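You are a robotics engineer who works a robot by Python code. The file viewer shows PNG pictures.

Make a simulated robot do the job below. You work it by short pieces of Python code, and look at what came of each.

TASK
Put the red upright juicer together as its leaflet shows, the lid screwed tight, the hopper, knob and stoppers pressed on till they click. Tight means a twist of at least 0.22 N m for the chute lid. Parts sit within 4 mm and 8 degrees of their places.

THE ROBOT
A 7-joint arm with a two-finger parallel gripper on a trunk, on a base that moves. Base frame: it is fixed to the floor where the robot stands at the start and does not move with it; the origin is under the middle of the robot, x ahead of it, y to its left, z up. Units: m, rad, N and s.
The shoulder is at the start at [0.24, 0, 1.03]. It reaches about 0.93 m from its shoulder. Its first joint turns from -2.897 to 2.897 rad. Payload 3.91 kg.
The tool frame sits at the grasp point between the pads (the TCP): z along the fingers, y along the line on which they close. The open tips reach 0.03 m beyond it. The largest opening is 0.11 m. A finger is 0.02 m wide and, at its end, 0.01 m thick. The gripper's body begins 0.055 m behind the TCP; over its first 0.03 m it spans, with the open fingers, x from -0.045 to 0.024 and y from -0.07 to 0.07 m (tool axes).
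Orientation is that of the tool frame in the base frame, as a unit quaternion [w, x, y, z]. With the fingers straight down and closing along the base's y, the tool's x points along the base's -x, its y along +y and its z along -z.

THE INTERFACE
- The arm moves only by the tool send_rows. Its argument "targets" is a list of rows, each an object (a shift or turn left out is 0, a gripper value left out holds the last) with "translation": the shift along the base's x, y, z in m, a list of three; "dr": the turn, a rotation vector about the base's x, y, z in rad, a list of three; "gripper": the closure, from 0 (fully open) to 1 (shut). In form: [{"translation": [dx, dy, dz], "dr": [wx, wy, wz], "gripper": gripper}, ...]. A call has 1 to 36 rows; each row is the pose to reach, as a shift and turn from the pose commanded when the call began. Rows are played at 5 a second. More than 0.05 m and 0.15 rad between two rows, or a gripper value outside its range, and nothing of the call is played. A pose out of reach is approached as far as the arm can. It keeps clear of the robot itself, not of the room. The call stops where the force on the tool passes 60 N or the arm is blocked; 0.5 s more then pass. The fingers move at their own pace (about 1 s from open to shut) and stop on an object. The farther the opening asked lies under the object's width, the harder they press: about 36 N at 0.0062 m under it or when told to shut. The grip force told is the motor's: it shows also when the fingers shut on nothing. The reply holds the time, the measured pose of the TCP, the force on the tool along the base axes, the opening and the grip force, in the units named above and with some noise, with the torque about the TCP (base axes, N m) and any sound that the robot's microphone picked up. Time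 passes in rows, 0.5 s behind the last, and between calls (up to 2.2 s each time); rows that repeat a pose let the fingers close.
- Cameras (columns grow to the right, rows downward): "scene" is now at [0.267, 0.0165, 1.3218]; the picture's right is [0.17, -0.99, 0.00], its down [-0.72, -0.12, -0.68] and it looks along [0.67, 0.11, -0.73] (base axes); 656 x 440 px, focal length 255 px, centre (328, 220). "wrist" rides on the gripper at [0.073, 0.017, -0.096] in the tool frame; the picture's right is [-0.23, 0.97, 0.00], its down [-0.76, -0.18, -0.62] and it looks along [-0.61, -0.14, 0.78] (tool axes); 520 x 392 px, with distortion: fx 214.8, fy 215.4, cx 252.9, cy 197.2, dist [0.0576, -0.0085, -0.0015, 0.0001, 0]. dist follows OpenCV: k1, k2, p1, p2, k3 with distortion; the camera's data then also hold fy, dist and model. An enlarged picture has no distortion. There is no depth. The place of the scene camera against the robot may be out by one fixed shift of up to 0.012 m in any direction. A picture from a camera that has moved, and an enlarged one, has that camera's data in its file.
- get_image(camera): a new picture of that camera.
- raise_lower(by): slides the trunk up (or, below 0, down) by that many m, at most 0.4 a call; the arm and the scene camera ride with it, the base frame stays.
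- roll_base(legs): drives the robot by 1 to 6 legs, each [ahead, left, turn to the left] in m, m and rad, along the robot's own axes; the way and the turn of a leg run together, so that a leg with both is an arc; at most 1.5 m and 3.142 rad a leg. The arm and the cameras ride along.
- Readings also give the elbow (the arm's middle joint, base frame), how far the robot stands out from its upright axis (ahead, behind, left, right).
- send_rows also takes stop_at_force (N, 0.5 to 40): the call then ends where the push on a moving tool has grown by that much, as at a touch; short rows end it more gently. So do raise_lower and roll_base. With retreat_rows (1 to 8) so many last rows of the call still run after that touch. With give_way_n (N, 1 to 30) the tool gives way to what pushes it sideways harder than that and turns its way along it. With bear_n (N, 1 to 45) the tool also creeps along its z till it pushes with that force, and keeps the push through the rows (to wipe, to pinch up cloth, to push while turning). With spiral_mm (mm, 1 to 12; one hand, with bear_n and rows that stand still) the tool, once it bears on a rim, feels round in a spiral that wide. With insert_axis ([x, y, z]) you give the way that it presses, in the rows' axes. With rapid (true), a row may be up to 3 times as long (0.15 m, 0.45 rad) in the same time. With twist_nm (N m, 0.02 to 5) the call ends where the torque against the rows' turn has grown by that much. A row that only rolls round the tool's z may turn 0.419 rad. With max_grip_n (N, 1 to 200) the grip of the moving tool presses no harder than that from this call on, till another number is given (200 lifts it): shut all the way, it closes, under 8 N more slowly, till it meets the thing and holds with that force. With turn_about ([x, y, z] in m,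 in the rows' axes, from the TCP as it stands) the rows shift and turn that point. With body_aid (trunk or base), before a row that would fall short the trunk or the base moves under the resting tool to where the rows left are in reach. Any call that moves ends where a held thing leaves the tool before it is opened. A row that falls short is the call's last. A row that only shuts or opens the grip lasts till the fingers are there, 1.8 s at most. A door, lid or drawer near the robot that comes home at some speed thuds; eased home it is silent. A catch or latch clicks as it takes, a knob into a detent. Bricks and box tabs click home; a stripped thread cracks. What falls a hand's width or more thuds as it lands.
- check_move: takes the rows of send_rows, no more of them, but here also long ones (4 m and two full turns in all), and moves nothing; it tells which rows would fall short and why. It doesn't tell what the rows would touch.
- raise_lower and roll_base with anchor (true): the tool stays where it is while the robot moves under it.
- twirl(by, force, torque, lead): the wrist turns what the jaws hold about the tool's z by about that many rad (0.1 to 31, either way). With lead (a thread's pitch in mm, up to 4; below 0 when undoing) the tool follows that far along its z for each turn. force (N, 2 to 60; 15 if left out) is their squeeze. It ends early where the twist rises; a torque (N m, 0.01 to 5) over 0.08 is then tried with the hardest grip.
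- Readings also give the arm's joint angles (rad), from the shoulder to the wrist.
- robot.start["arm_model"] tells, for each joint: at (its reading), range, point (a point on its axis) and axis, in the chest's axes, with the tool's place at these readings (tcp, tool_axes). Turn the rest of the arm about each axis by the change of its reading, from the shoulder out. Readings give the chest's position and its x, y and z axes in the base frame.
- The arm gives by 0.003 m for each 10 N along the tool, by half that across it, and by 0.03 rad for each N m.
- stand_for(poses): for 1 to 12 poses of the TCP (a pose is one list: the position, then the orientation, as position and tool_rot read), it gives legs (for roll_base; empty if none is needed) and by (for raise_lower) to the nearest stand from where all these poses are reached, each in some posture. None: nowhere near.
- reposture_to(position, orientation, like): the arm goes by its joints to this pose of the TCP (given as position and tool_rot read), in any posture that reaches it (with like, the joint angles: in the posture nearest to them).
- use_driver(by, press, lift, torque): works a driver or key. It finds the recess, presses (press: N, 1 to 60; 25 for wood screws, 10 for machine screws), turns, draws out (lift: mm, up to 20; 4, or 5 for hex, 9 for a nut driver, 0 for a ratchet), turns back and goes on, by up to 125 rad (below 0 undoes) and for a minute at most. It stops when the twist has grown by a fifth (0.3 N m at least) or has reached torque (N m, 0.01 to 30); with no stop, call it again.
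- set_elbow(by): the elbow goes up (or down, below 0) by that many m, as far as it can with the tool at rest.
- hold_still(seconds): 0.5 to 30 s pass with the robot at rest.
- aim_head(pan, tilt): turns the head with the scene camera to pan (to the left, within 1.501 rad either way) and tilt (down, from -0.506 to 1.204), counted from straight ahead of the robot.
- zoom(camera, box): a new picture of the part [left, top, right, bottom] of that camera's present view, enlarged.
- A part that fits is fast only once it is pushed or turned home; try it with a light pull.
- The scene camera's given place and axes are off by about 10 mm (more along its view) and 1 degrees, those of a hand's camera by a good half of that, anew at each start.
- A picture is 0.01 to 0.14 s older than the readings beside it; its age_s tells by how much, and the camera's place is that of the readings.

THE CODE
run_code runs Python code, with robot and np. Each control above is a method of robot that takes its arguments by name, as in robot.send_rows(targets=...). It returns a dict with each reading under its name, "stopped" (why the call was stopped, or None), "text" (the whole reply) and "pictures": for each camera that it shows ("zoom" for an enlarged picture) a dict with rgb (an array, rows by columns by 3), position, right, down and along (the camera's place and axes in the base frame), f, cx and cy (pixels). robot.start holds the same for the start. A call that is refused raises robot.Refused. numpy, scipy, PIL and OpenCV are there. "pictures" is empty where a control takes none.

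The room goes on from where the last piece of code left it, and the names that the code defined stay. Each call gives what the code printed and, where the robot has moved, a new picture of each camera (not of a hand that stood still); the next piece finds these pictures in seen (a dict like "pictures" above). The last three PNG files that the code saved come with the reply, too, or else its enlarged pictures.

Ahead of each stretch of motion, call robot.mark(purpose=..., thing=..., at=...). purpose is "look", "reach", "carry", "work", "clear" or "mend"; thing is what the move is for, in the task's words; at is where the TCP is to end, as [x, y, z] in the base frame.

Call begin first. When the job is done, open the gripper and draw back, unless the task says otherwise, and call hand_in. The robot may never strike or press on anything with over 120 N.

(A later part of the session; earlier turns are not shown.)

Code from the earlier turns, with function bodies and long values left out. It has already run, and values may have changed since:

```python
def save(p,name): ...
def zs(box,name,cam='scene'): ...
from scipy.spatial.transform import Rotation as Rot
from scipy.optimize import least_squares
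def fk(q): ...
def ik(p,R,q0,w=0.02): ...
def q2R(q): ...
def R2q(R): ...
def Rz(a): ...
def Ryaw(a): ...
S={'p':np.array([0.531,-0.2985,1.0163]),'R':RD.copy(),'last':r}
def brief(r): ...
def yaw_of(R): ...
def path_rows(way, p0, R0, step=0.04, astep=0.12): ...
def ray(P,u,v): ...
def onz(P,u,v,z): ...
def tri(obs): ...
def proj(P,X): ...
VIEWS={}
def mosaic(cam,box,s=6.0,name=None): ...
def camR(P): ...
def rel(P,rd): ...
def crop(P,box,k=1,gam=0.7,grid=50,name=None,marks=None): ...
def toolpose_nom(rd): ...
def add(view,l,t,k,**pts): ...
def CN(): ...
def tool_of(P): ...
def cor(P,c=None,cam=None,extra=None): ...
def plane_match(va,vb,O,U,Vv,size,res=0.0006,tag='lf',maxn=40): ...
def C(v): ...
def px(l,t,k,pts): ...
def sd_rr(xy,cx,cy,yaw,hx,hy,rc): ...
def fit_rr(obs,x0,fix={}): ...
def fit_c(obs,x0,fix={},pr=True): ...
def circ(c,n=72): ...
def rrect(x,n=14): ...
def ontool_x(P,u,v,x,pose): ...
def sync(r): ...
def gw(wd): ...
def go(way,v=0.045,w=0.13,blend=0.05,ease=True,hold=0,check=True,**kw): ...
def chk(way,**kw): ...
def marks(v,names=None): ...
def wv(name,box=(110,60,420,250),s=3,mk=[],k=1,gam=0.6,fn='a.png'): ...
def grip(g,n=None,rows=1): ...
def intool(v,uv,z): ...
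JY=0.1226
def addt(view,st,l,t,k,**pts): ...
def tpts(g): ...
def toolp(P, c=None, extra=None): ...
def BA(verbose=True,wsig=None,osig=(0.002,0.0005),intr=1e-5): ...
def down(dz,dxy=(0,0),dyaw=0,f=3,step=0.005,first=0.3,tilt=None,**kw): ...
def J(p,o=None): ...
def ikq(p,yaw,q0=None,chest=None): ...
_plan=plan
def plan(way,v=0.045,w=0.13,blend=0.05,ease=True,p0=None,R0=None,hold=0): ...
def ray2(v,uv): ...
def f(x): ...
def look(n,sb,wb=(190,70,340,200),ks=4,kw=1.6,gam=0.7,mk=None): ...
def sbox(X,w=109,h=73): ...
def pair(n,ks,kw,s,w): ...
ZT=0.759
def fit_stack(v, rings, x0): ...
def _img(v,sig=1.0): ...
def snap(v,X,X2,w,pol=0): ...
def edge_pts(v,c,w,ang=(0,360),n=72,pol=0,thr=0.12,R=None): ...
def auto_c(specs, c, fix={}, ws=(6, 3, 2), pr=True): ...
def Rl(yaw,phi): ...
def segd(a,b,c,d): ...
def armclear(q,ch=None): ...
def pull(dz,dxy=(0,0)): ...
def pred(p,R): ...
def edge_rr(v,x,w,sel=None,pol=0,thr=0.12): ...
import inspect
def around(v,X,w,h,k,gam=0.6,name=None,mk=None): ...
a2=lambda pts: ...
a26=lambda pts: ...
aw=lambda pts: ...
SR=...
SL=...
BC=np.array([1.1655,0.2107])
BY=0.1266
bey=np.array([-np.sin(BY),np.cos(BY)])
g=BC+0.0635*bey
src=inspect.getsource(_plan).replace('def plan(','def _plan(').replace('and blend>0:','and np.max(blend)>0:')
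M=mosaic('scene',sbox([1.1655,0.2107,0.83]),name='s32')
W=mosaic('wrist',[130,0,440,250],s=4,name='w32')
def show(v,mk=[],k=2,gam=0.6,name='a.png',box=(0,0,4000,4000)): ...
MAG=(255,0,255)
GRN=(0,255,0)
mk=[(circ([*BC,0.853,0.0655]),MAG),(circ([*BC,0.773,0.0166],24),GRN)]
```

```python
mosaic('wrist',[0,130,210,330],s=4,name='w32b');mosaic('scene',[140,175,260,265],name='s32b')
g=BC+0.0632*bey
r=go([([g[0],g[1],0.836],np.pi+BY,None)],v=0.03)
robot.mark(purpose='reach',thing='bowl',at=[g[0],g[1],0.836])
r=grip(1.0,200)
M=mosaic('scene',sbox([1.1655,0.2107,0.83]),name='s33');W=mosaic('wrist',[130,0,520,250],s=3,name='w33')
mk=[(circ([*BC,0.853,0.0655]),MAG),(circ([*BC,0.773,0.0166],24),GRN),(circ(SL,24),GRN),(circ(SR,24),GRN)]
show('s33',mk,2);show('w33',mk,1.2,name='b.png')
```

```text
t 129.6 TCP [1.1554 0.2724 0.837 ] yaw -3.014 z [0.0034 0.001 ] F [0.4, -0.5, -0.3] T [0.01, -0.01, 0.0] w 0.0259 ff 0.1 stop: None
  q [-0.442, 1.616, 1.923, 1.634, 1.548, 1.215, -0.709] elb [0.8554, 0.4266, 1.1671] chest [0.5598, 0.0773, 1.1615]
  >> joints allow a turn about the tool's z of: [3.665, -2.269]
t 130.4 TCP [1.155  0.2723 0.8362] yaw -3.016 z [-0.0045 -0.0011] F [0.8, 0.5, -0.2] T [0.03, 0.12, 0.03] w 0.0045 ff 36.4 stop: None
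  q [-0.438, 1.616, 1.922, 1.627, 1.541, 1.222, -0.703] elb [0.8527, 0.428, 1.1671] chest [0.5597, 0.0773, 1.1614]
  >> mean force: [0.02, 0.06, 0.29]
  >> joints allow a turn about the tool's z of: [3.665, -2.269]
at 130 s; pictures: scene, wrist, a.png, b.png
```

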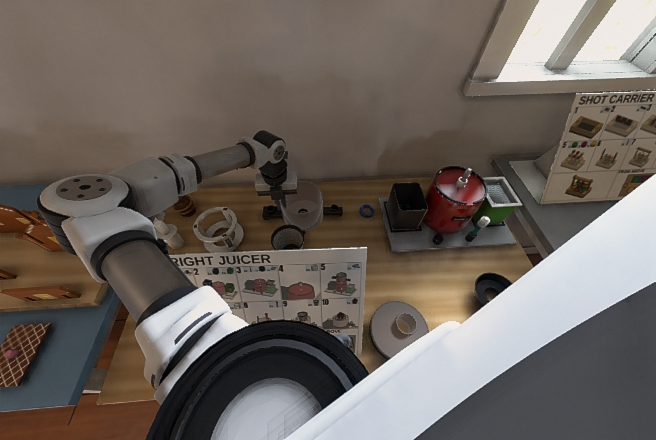

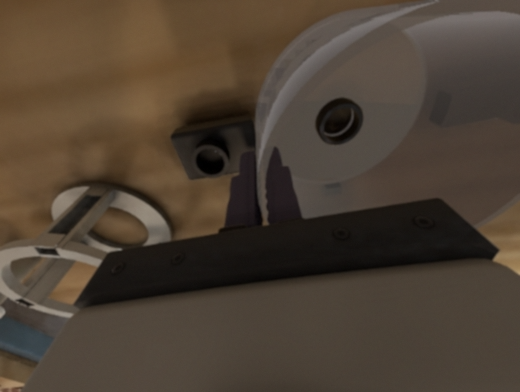

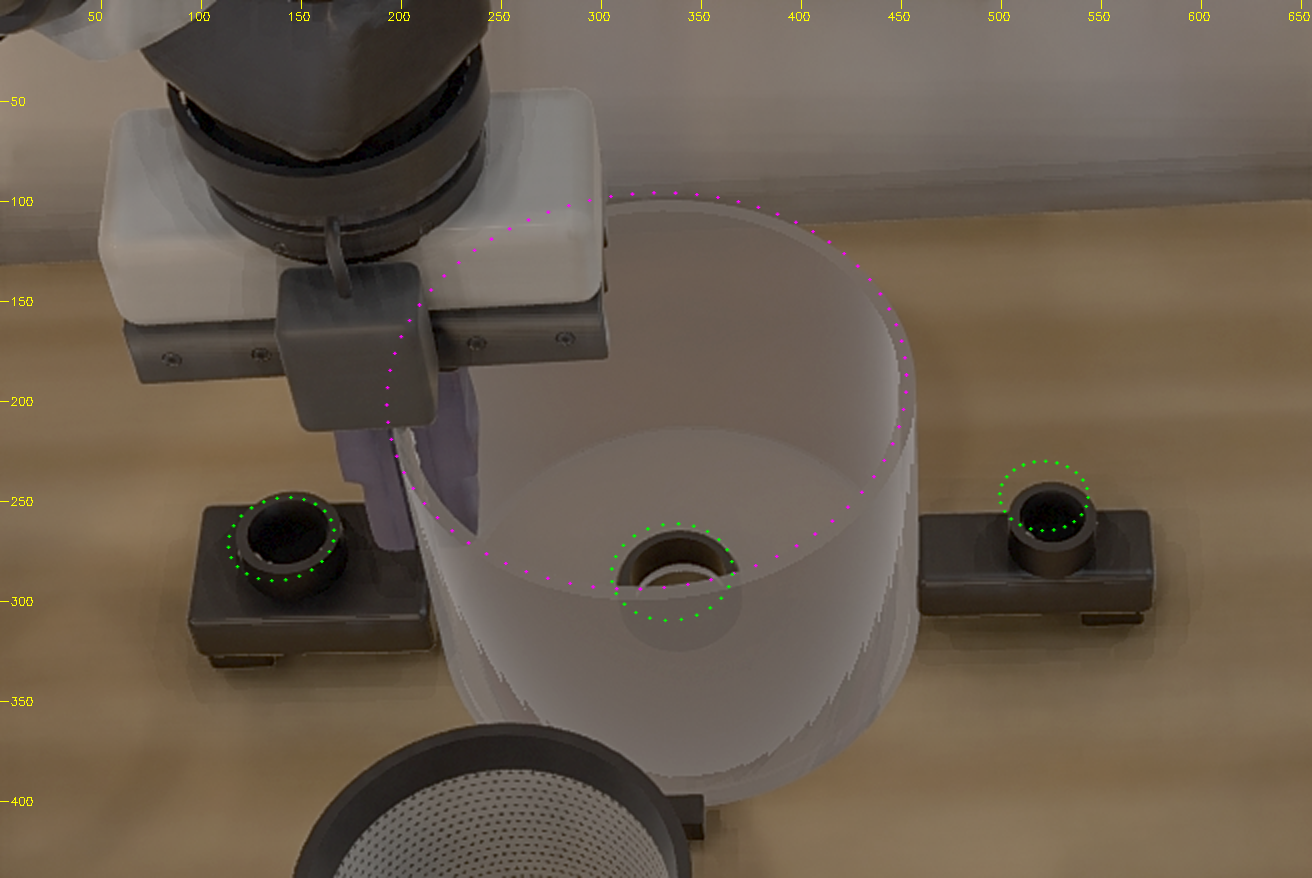

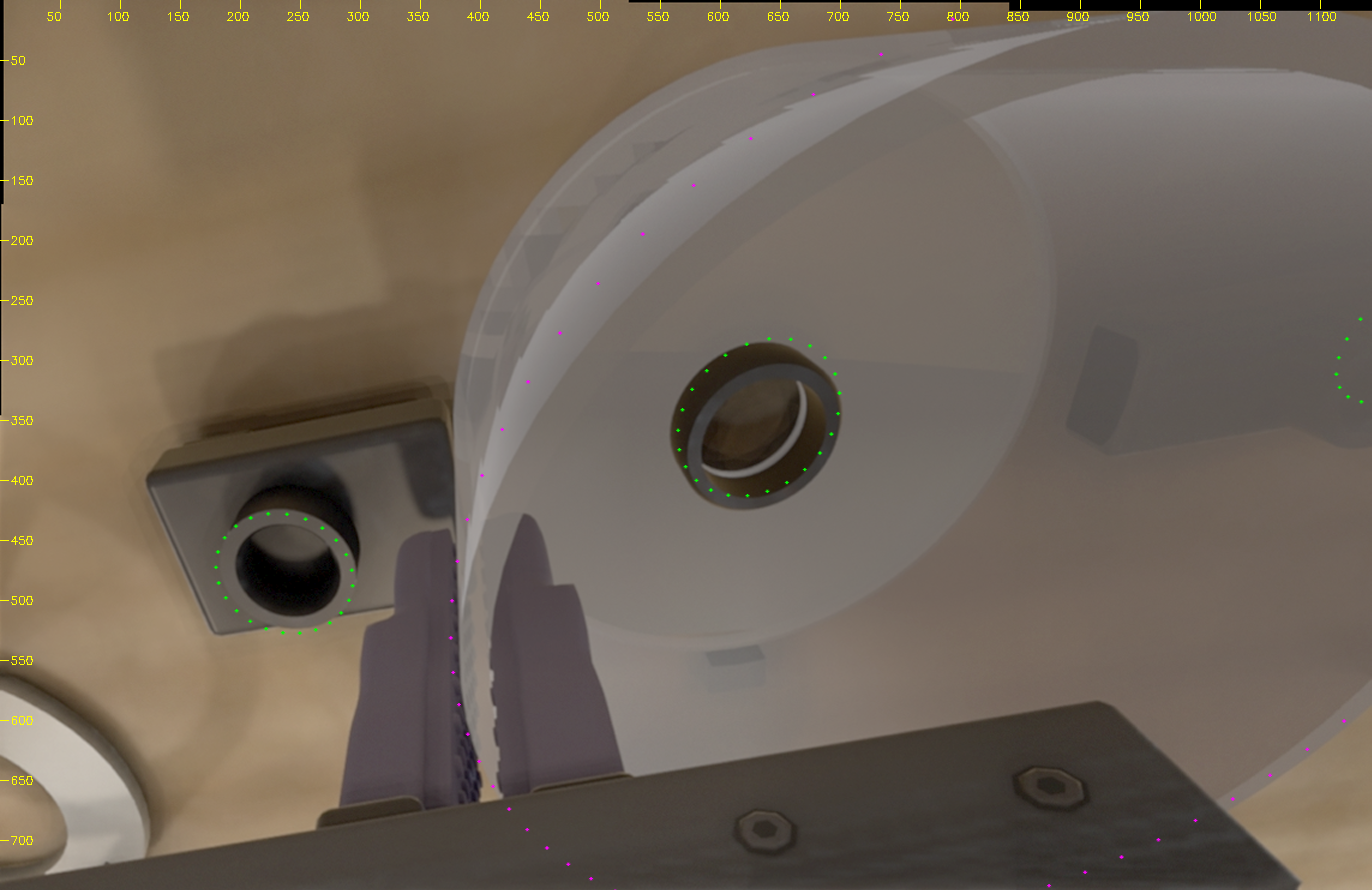

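```python
def body_pts(T,circles,n=36):
    R=Rot.from_rotvec([T[3],T[4],0]).as_matrix()@Rz(T[5])
    return np.vstack([circ(c,n)@R.T+T[:3] for c in circles])
def bR(T): return Rot.from_rotvec([T[3],T[4],0]).as_matrix()@Rz(T[5])
def fit_body(obs,T0,free=(0,1,2,3,4,5),pr=True):
    # obs: list of (view, circle(cx,cy,z,r) in body frame or point (x,y,z), uvs)
    T=np.array(T0,float);free=list(free);pre=[]
    for v,c,uvs in obs:
        if len(uvs)==0: continue
        rs=[ray(C(v),*uv) for uv in uvs];pre.append((np.array(c,float),np.array([a for a,b in rs]),np.array([b for a,b in rs])))
    def f(y,split=False):
        T[free]=y;R=bR(T);out=[]
        for c,O,D in pre:
            o=(O-T[:3])@R;d=D@R
            if len(c)==4:
                P=o+d*((c[2]-o[:,2])/d[:,2])[:,None];out.append((np.linalg.norm(P[:,:2]-c[:2],axis=1)-c[3])*1000)
            else:
                d=d/np.linalg.norm(d,axis=1)[:,None];out.append((np.cross(c-o,d)*1000).ravel())
        return out if split else np.concatenate(out)
    s=least_squares(f,T[free],x_scale=0.001,loss='soft_l1',f_scale=0.3);e=f(s.x,True)
    if pr: print('T',T.round(4),'rms',[(round(float(np.sqrt(np.mean(x**2))),2),len(x)) for x in e])
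    return T.copy()
def auto_body(specs,T,free=(0,1,2,3,4,5),ws=(5,3,2),extra=[],thr=0.06,n=36):
    for w in ws:
        R=bR(T);obs=[(v,c,edge_pts(v,[*(R@np.array(c[:3])+T[:3]),c[3]],w*(1 if VIEWS[v]['cam']=='scene' else 1.6),ang,n=n,pol=pol,R=R,thr=thr)) for v,c,ang,pol in specs]
        T=fit_body(obs+extra,T,free,pr=w==ws[-1])
    return T
bRim=(0,0,0.094,0.0655);bRimI=(0,0,0.094,0.0616);bHub=(0,0,0.0141,0.0166);bHubI=(0,0,0.0141,0.0133);bSL=(0,0.102,0.0382,0.014);bSLi=(0,0.102,0.0382,0.0107);bSR=(0,-0.102,0.0382,0.0119);bSRi=(0,-0.102,0.0382,0.0088);bBot=(0,0,0,0.0655)
BOWL=[bRim,bHub,bSL,bSR]
print('before');T0=auto_body([('s32',bSLi,(0,360),1),('s32',bSRi,(0,360),1),('s32',bHub,(-70,70),1),('s32',bRim,(-80,30),0)],np.array([*BC,ZT,0,0,BY]),free=(0,1,5))
Tw0=auto_body([('w32',bSLi,(0,360),1),('w32',bHubI,(0,360),1)],T0,free=(0,1,5))
print('after');T1=auto_body([('s33',bSLi,(0,360),1),('s33',bSRi,(0,360),1),('s33',bHub,(-70,70),1)],np.array([BC[0]-0.002,BC[1]-0.002,ZT,0,0,BY-0.04]),free=(0,1,5))
Tw1=auto_body([('w33',bSLi,(0,360),1),('w33',bHubI,(0,360),1)],T1,free=(0,1,5))
show('s33',[(body_pts(T1,BOWL),MAG)],2);show('w33',[(body_pts(Tw1,BOWL),MAG)],1.2,name='b.png')
```

```text
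before
T [1.1656 0.2109 0.759  0.     0.     0.1261] rms [(0.33, 36), (0.3, 36), (0.28, 36), (0.24, 36)]
T [1.1653 0.2107 0.759  0.     0.     0.1245] rms [(0.15, 35), (0.39, 21)]
after
T [1.1631 0.2088 0.759  0.     0.     0.0805] rms [(0.22, 36), (0.29, 36), (0.24, 36)]
T [1.1616 0.2091 0.759  0.     0.     0.078 ] rms [(0.13, 36), (0.37, 24)]
at 130 s; pictures: a.png, b.png
```

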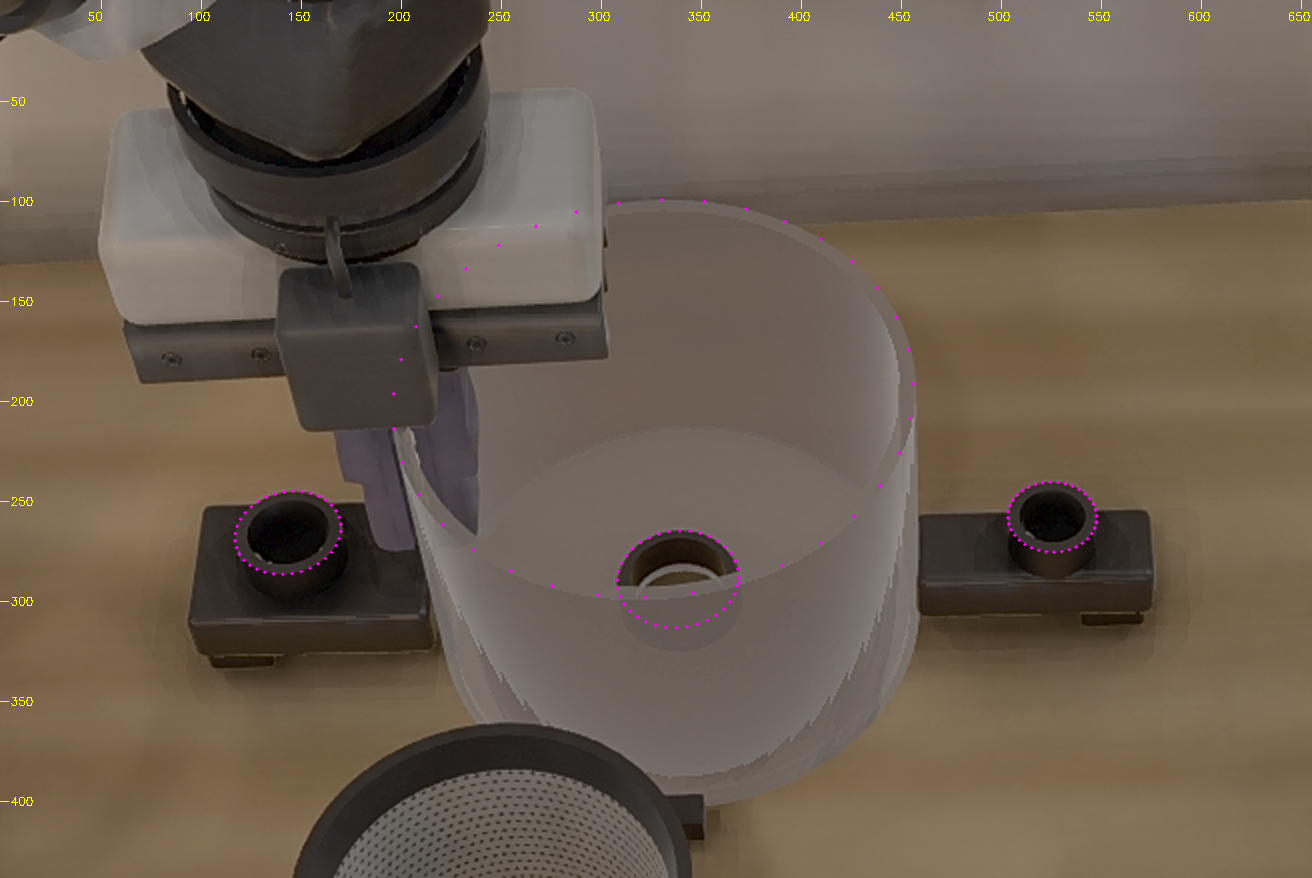

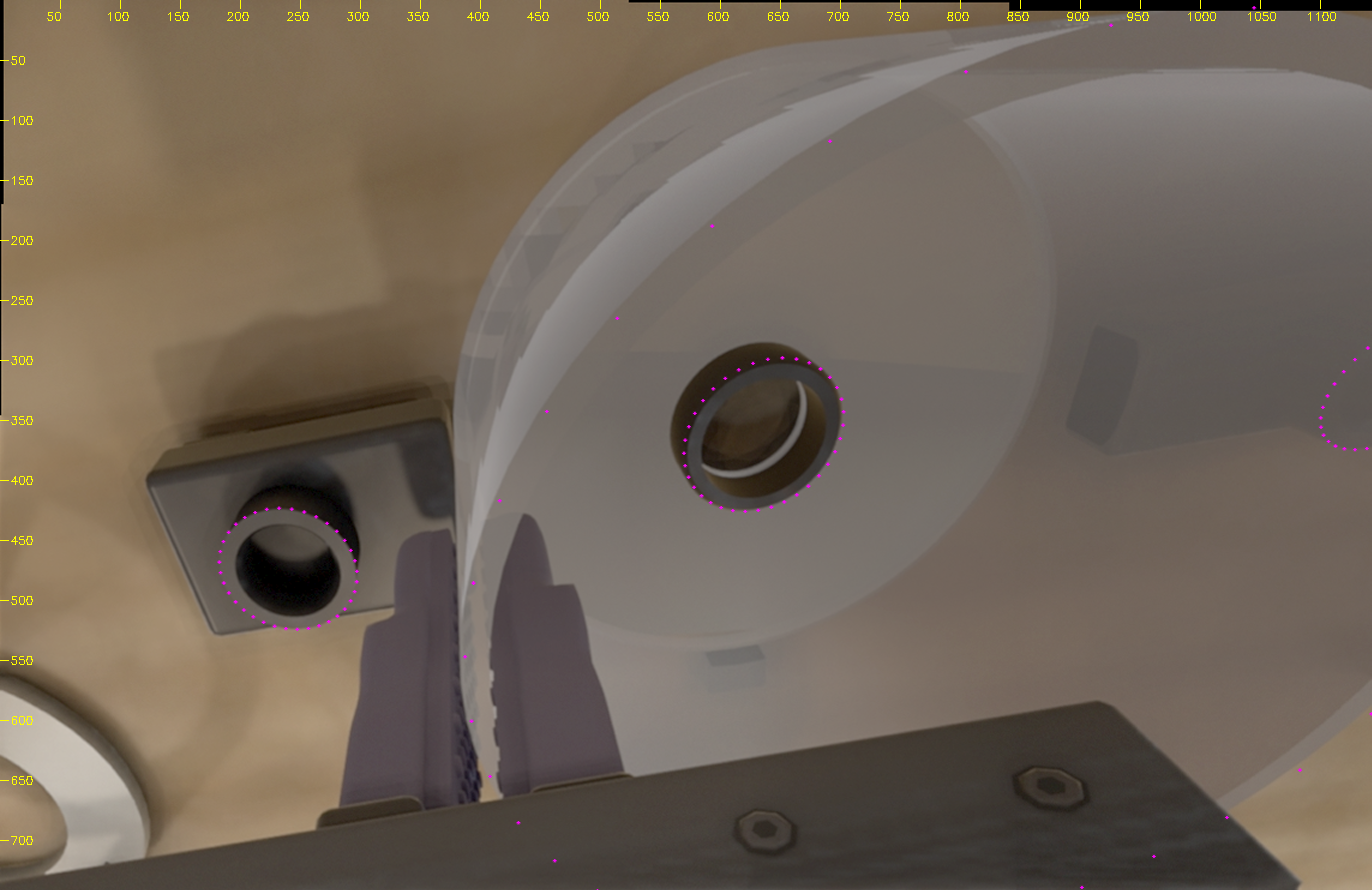

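```python
def sethold(T,p=None,R=None):
    p=S['p'] if p is None else p;R=S['R'] if R is None else R
    S['h']=(R.T@(T[:3]-p),R.T@bR(T));print('held at',S['h'][0].round(4))
def heldT(p=None,R=None):
    p=S['p'] if p is None else p;R=S['R'] if R is None else R
    t,Rr=S['h'];Rb=R@Rr;yaw=np.arctan2(Rb[1,0],Rb[0,0])
    for _ in range(3):
        rv=Rot.from_matrix(Rb@Rz(yaw).T).as_rotvec();yaw+=rv[2]
    return np.r_[p+R@t,rv[:2],yaw]
def toolfor(T):
    t,Rr=S['h'];R=bR(np.array(T,float))@Rr.T;return np.array(T[:3])-R@t,R
sethold(Tw1);Hb0=S['h']
AX=np.array([1.1834,-0.2479])
pT,RT=toolfor([*AX,0.909,0,0,JY]);print(pT,yaw_of(RT))
robot.mark(purpose='carry',thing='bowl',at=pT.tolist())
p1,R1=toolfor([1.168,0.03,0.995,0,0,JY])
print(pred(p1,R1))
r=go([(S['p']+[0,0,0.13],None,None),(p1,R1,None)],v=0.04,blend=0.07)
Th=heldT();print(Th)
M=mosaic('scene',sbox(Th[:3]+[0,0,0.05],160,110),name='s34');W=mosaic('wrist',[130,0,520,250],s=3,name='w34')
show('s34',[(body_pts(Th,BOWL),MAG)],1.5);show('w34',[(body_pts(Th,BOWL),MAG)],1.2,name='b.png')
```

```text
held at [-0.001   0.0634  0.0772]
[ 1.1739 -0.1851  0.9862] -2.971090422887935
Traceback (most recent call last):
  File "code70", line 5, in pred
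    q,e=ik(Rc.T@(S['p']+(np.array(p)-S['p'])*a-ch),Rc.T@Ra,q,w=1.0)
        ~~^^^^^^^^^^^^^^^^^^^^^^^^^^^^^^^^^^^^^^^^^^^^^^^^^^^^^^^^^
  File "code4", line 18, in ik
    s=least_squares(f,np.clip(q0,RNG[:,0]+1e-3,RNG[:,1]-1e-3),bounds=(RNG[:,0],RNG[:,1]));return s.x,np.linalg.norm(s.fun[:6])
  File "code4", line 17, in f
    a,B,_=fk(q);return np.r_[a-p,0.3*Rot.from_matrix(B@R.T).as_rotvec(),w*0.01*(q-q0)]
          ~~^^^
  File "code4", line 9, in fk
    p=R@PT[i]+t;a=R@AX[i];pts.append(p)
                  ~^~~~~~
ValueError: matmul: Input operand 1 does not have enough dimensions (has 0, gufunc core with signature (n?,k),(k,m?)->(n?,m?) requires 1)
at 130 s; pictures: none, as the robot has not moved
```

```python
am=robot.start['arm_model']
AX=np.array(am['axis'],float);AJ=np.array([1.1834,-0.2479])
Rc_=np.array(S['last']['chest axes']).T;print(Rc_@fk(np.array(S['last']['joint angles']))[0]+S['last']['chest position'],S['p'])
print(pred(p1,R1))
r=go([(S['p']+[0,0,0.13],None,None),(p1,R1,None)],v=0.04,blend=0.07)
Th=heldT();print(Th)
M=mosaic('scene',sbox(Th[:3]+[0,0,0.05],160,110),name='s34');W=mosaic('wrist',[130,0,520,250],s=3,name='w34')
show('s34',[(body_pts(Th,BOWL),MAG)],1.5);show('w34',[(body_pts(Th,BOWL),MAG)],1.2,name='b.png')
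```

```text
[1.156  0.2714 0.837 ] [1.155  0.2723 0.8362]
(array([-0.2 ,  1.93,  1.6 ,  1.69,  1.21,  1.51, -1.05]), {'elbow': array([0.904, 0.349, 1.288]), 'upper': np.float64(0.235), 'fore': np.float64(0.284), 'elb': np.float64(0.267), 'wrist': np.float64(0.319)})
t 132.9 TCP [1.1593 0.0928 1.0714] yaw -2.971 z [0.0001 0.005 ] F [1.0, -0.3, -3.0] T [0.18, 0.05, 0.02] w 0.0045 ff 35.7 stop: None
  q [-0.188, 1.885, 1.559, 1.686, 1.262, 1.552, -1.07] elb [0.9082, 0.3518, 1.272] chest [0.5592, 0.0789, 1.1627]
  >> joints allow a turn about the tool's z of: [4.014, -1.92]
[ 1.1691  0.0305  0.9938  0.0064 -0.0045  0.123 ]
at 133 s; pictures: scene, wrist, a.png, b.png
```

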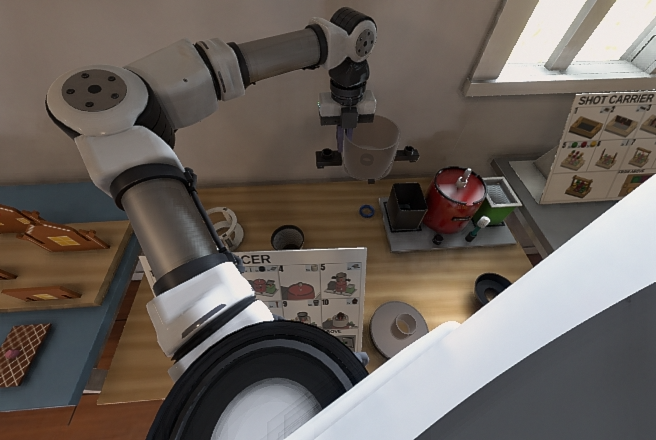

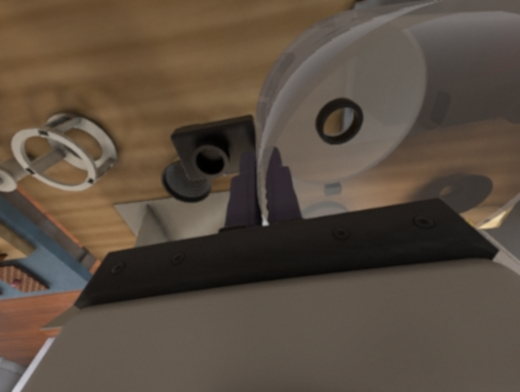

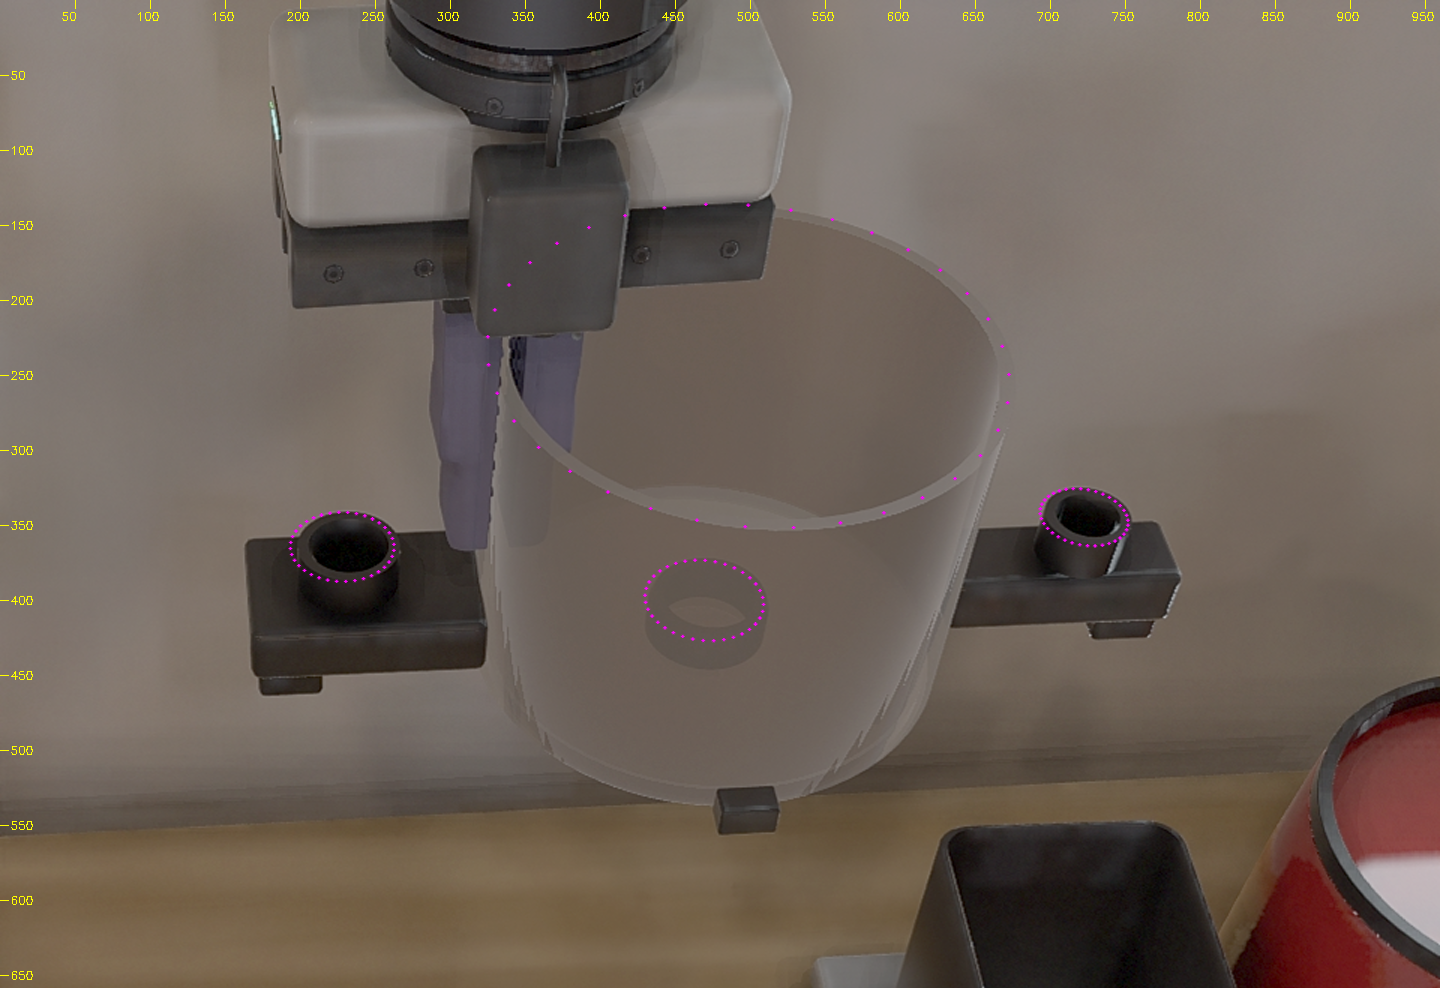

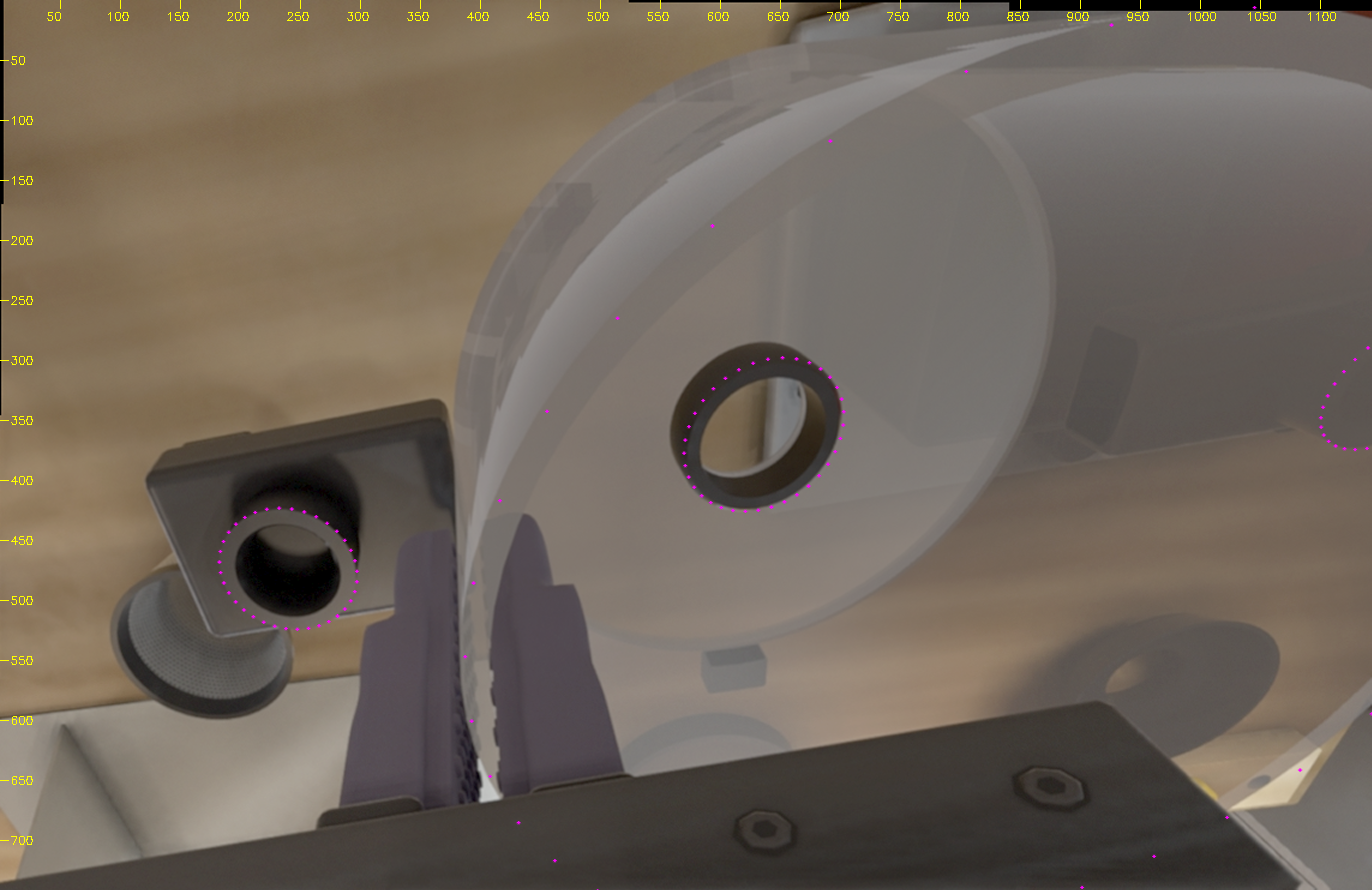

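```python
mosaic('wrist',[0,90,150,220],s=6,name='w34b')
p2,R2=toolfor([AJ[0],AJ[1]+0.01,0.995,0,0,JY]);p3,R3=toolfor([*AJ,0.976,0,0,JY])
r=go([(p2,R2,None),(p3,R3,None)],v=0.035,blend=0.02)
Th=heldT();print(Th)
M=mosaic('scene',sbox([*AJ,0.98],160,130),name='s35');W=mosaic('wrist',[170,0,520,250],s=4,name='w35')
mk=[(body_pts(Th,BOWL),MAG),(circ([*AJ,0.9155,0.0715]),GRN),(circ([*AJ,0.9686,0.0045],12),GRN)]
show('s35',mk,1.5);show('w35',mk,1.2,name='b.png')
```

```text
t 135.3 TCP [ 1.1767 -0.1844  1.0532] yaw -2.966 z [-0.0034  0.0003] F [-0.1, 0.6, -3.9] T [0.17, 0.04, -0.01] w 0.0045 ff 36.1 stop: None
  q [0.522, 1.84, 1.686, 1.22, 1.276, 1.56, -1.302] elb [0.99, 0.1247, 1.2527] chest [0.5594, 0.0789, 1.1624]
  >> joints allow a turn about the tool's z of: [4.189, -1.745]
[ 1.1866 -0.247   0.9759  0.0017 -0.001   0.1275]
at 135 s; pictures: scene, wrist, a.png, b.png
```

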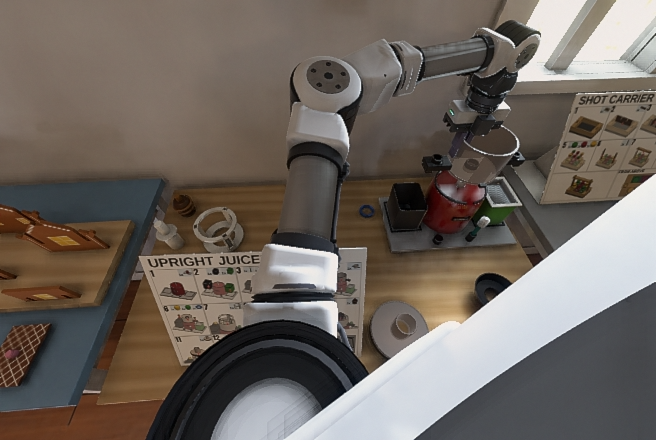

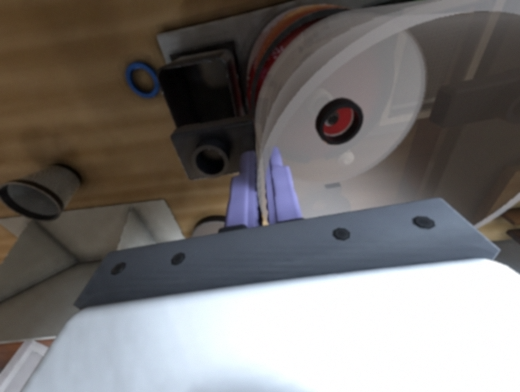

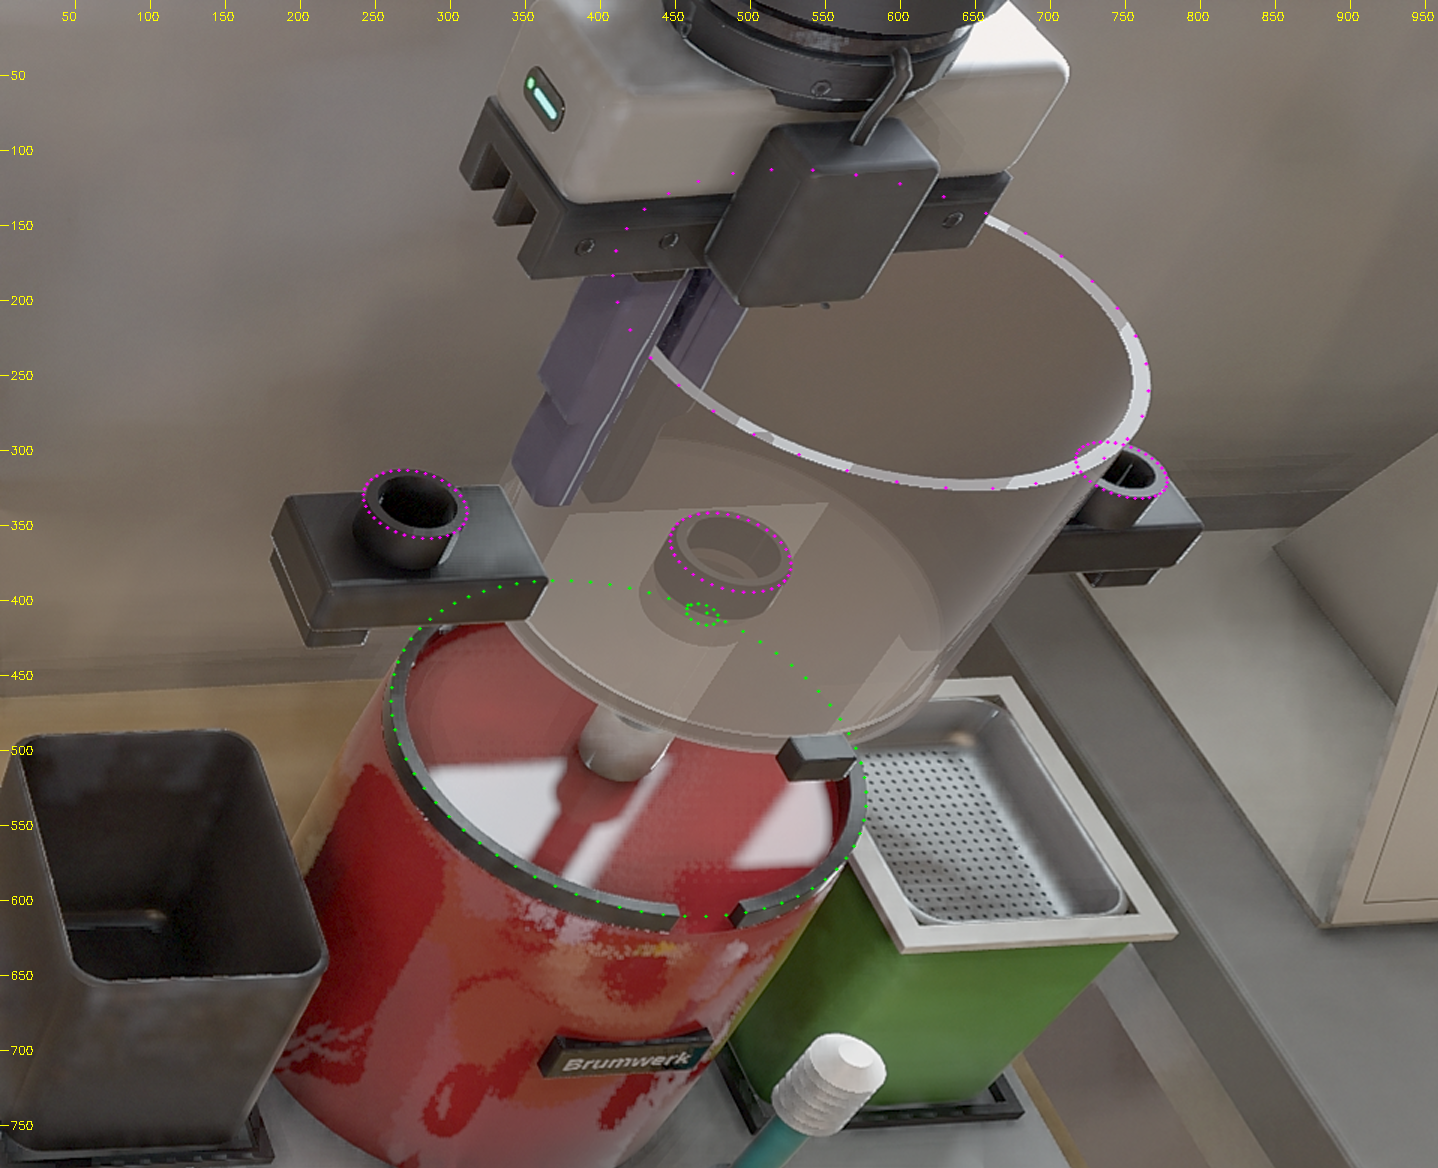

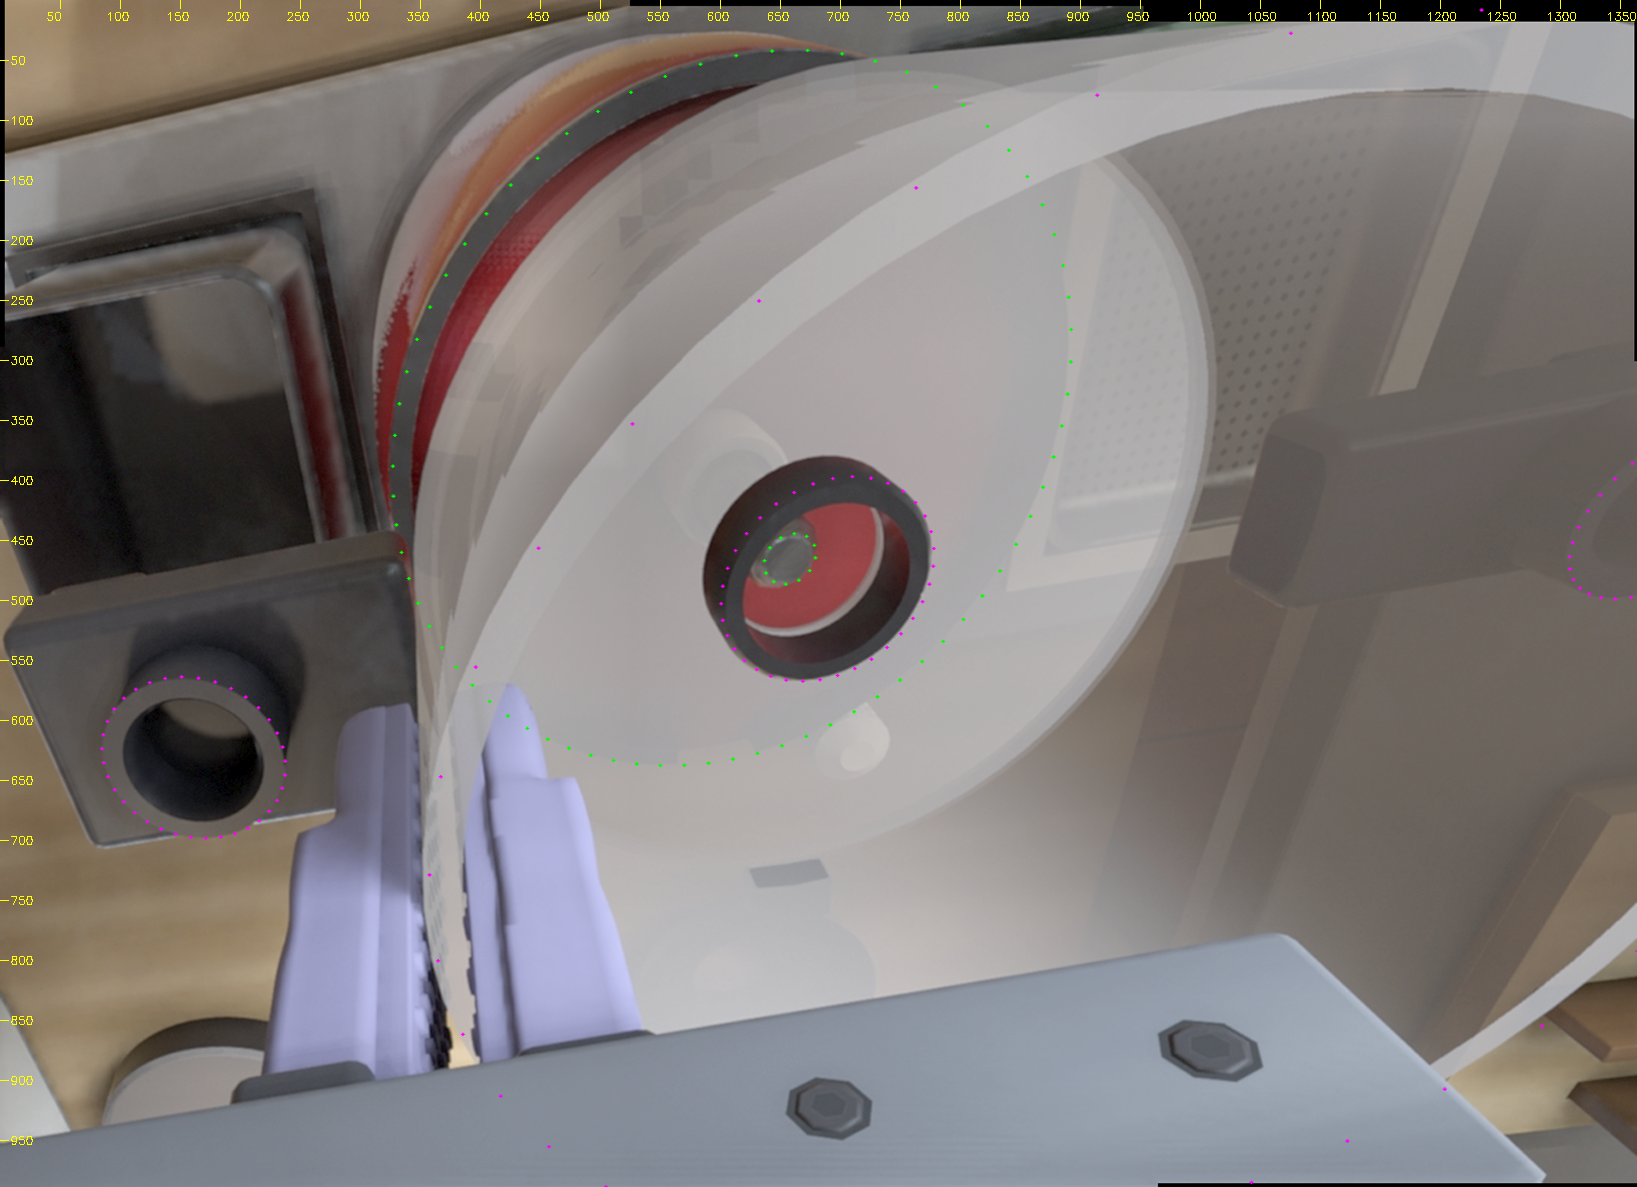

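```python
p2,R2=toolfor([*AJ,0.966,0,0,JY]);p3,R3=toolfor([*AJ,0.938,0,0,JY])
r=go([(p2,R2,None),(p3,R3,None)],v=0.012,blend=0.004)
Th=heldT();print(Th)
M=mosaic('scene',sbox([*AJ,0.96],140,110),name='s36');W=mosaic('wrist',[170,0,450,220],s=5,name='w36')
Ts_=auto_body([('s36',bSLi,(0,360),1),('s36',bRim,(130,350),-1),('s36',bRimI,(130,350),1),('w36',bSLi,(0,360),1),('w36',bHubI,(0,360),0)],Th)
mk=[(body_pts(Th,BOWL+[bBot]),MAG),(circ([*AJ,0.9155,0.0715]),GRN),(circ([*AJ,0.9686,0.0045],12),GRN),(circ([*AJ,0.9315,0.0117],18),GRN)]
show('s36',mk,1.8);show('w36',mk,1.2,name='b.png')
```

```text
t 136.7 TCP [ 1.1703 -0.1846  1.0159] yaw -2.967 z [-0.0062 -0.0035] F [-0.3, 0.0, -3.7] T [0.21, 0.05, -0.02] w 0.0045 ff 36.4 stop: None
  q [0.508, 1.794, 1.716, 1.271, 1.307, 1.499, -1.33] elb [0.9959, 0.1315, 1.235] chest [0.5593, 0.079, 1.1624]
  >> joints allow a turn about the tool's z of: [4.189, -1.745]
[ 1.1799 -0.2475  0.9388 -0.0021  0.0018  0.1268]
T [ 1.1798 -0.2471  0.9388  0.0045  0.0035  0.1223] rms [(0.24, 36), (0.54, 30), (0.51, 23), (0.22, 35), (0.27, 22)]
at 137 s; pictures: scene, wrist, a.png, b.png
```

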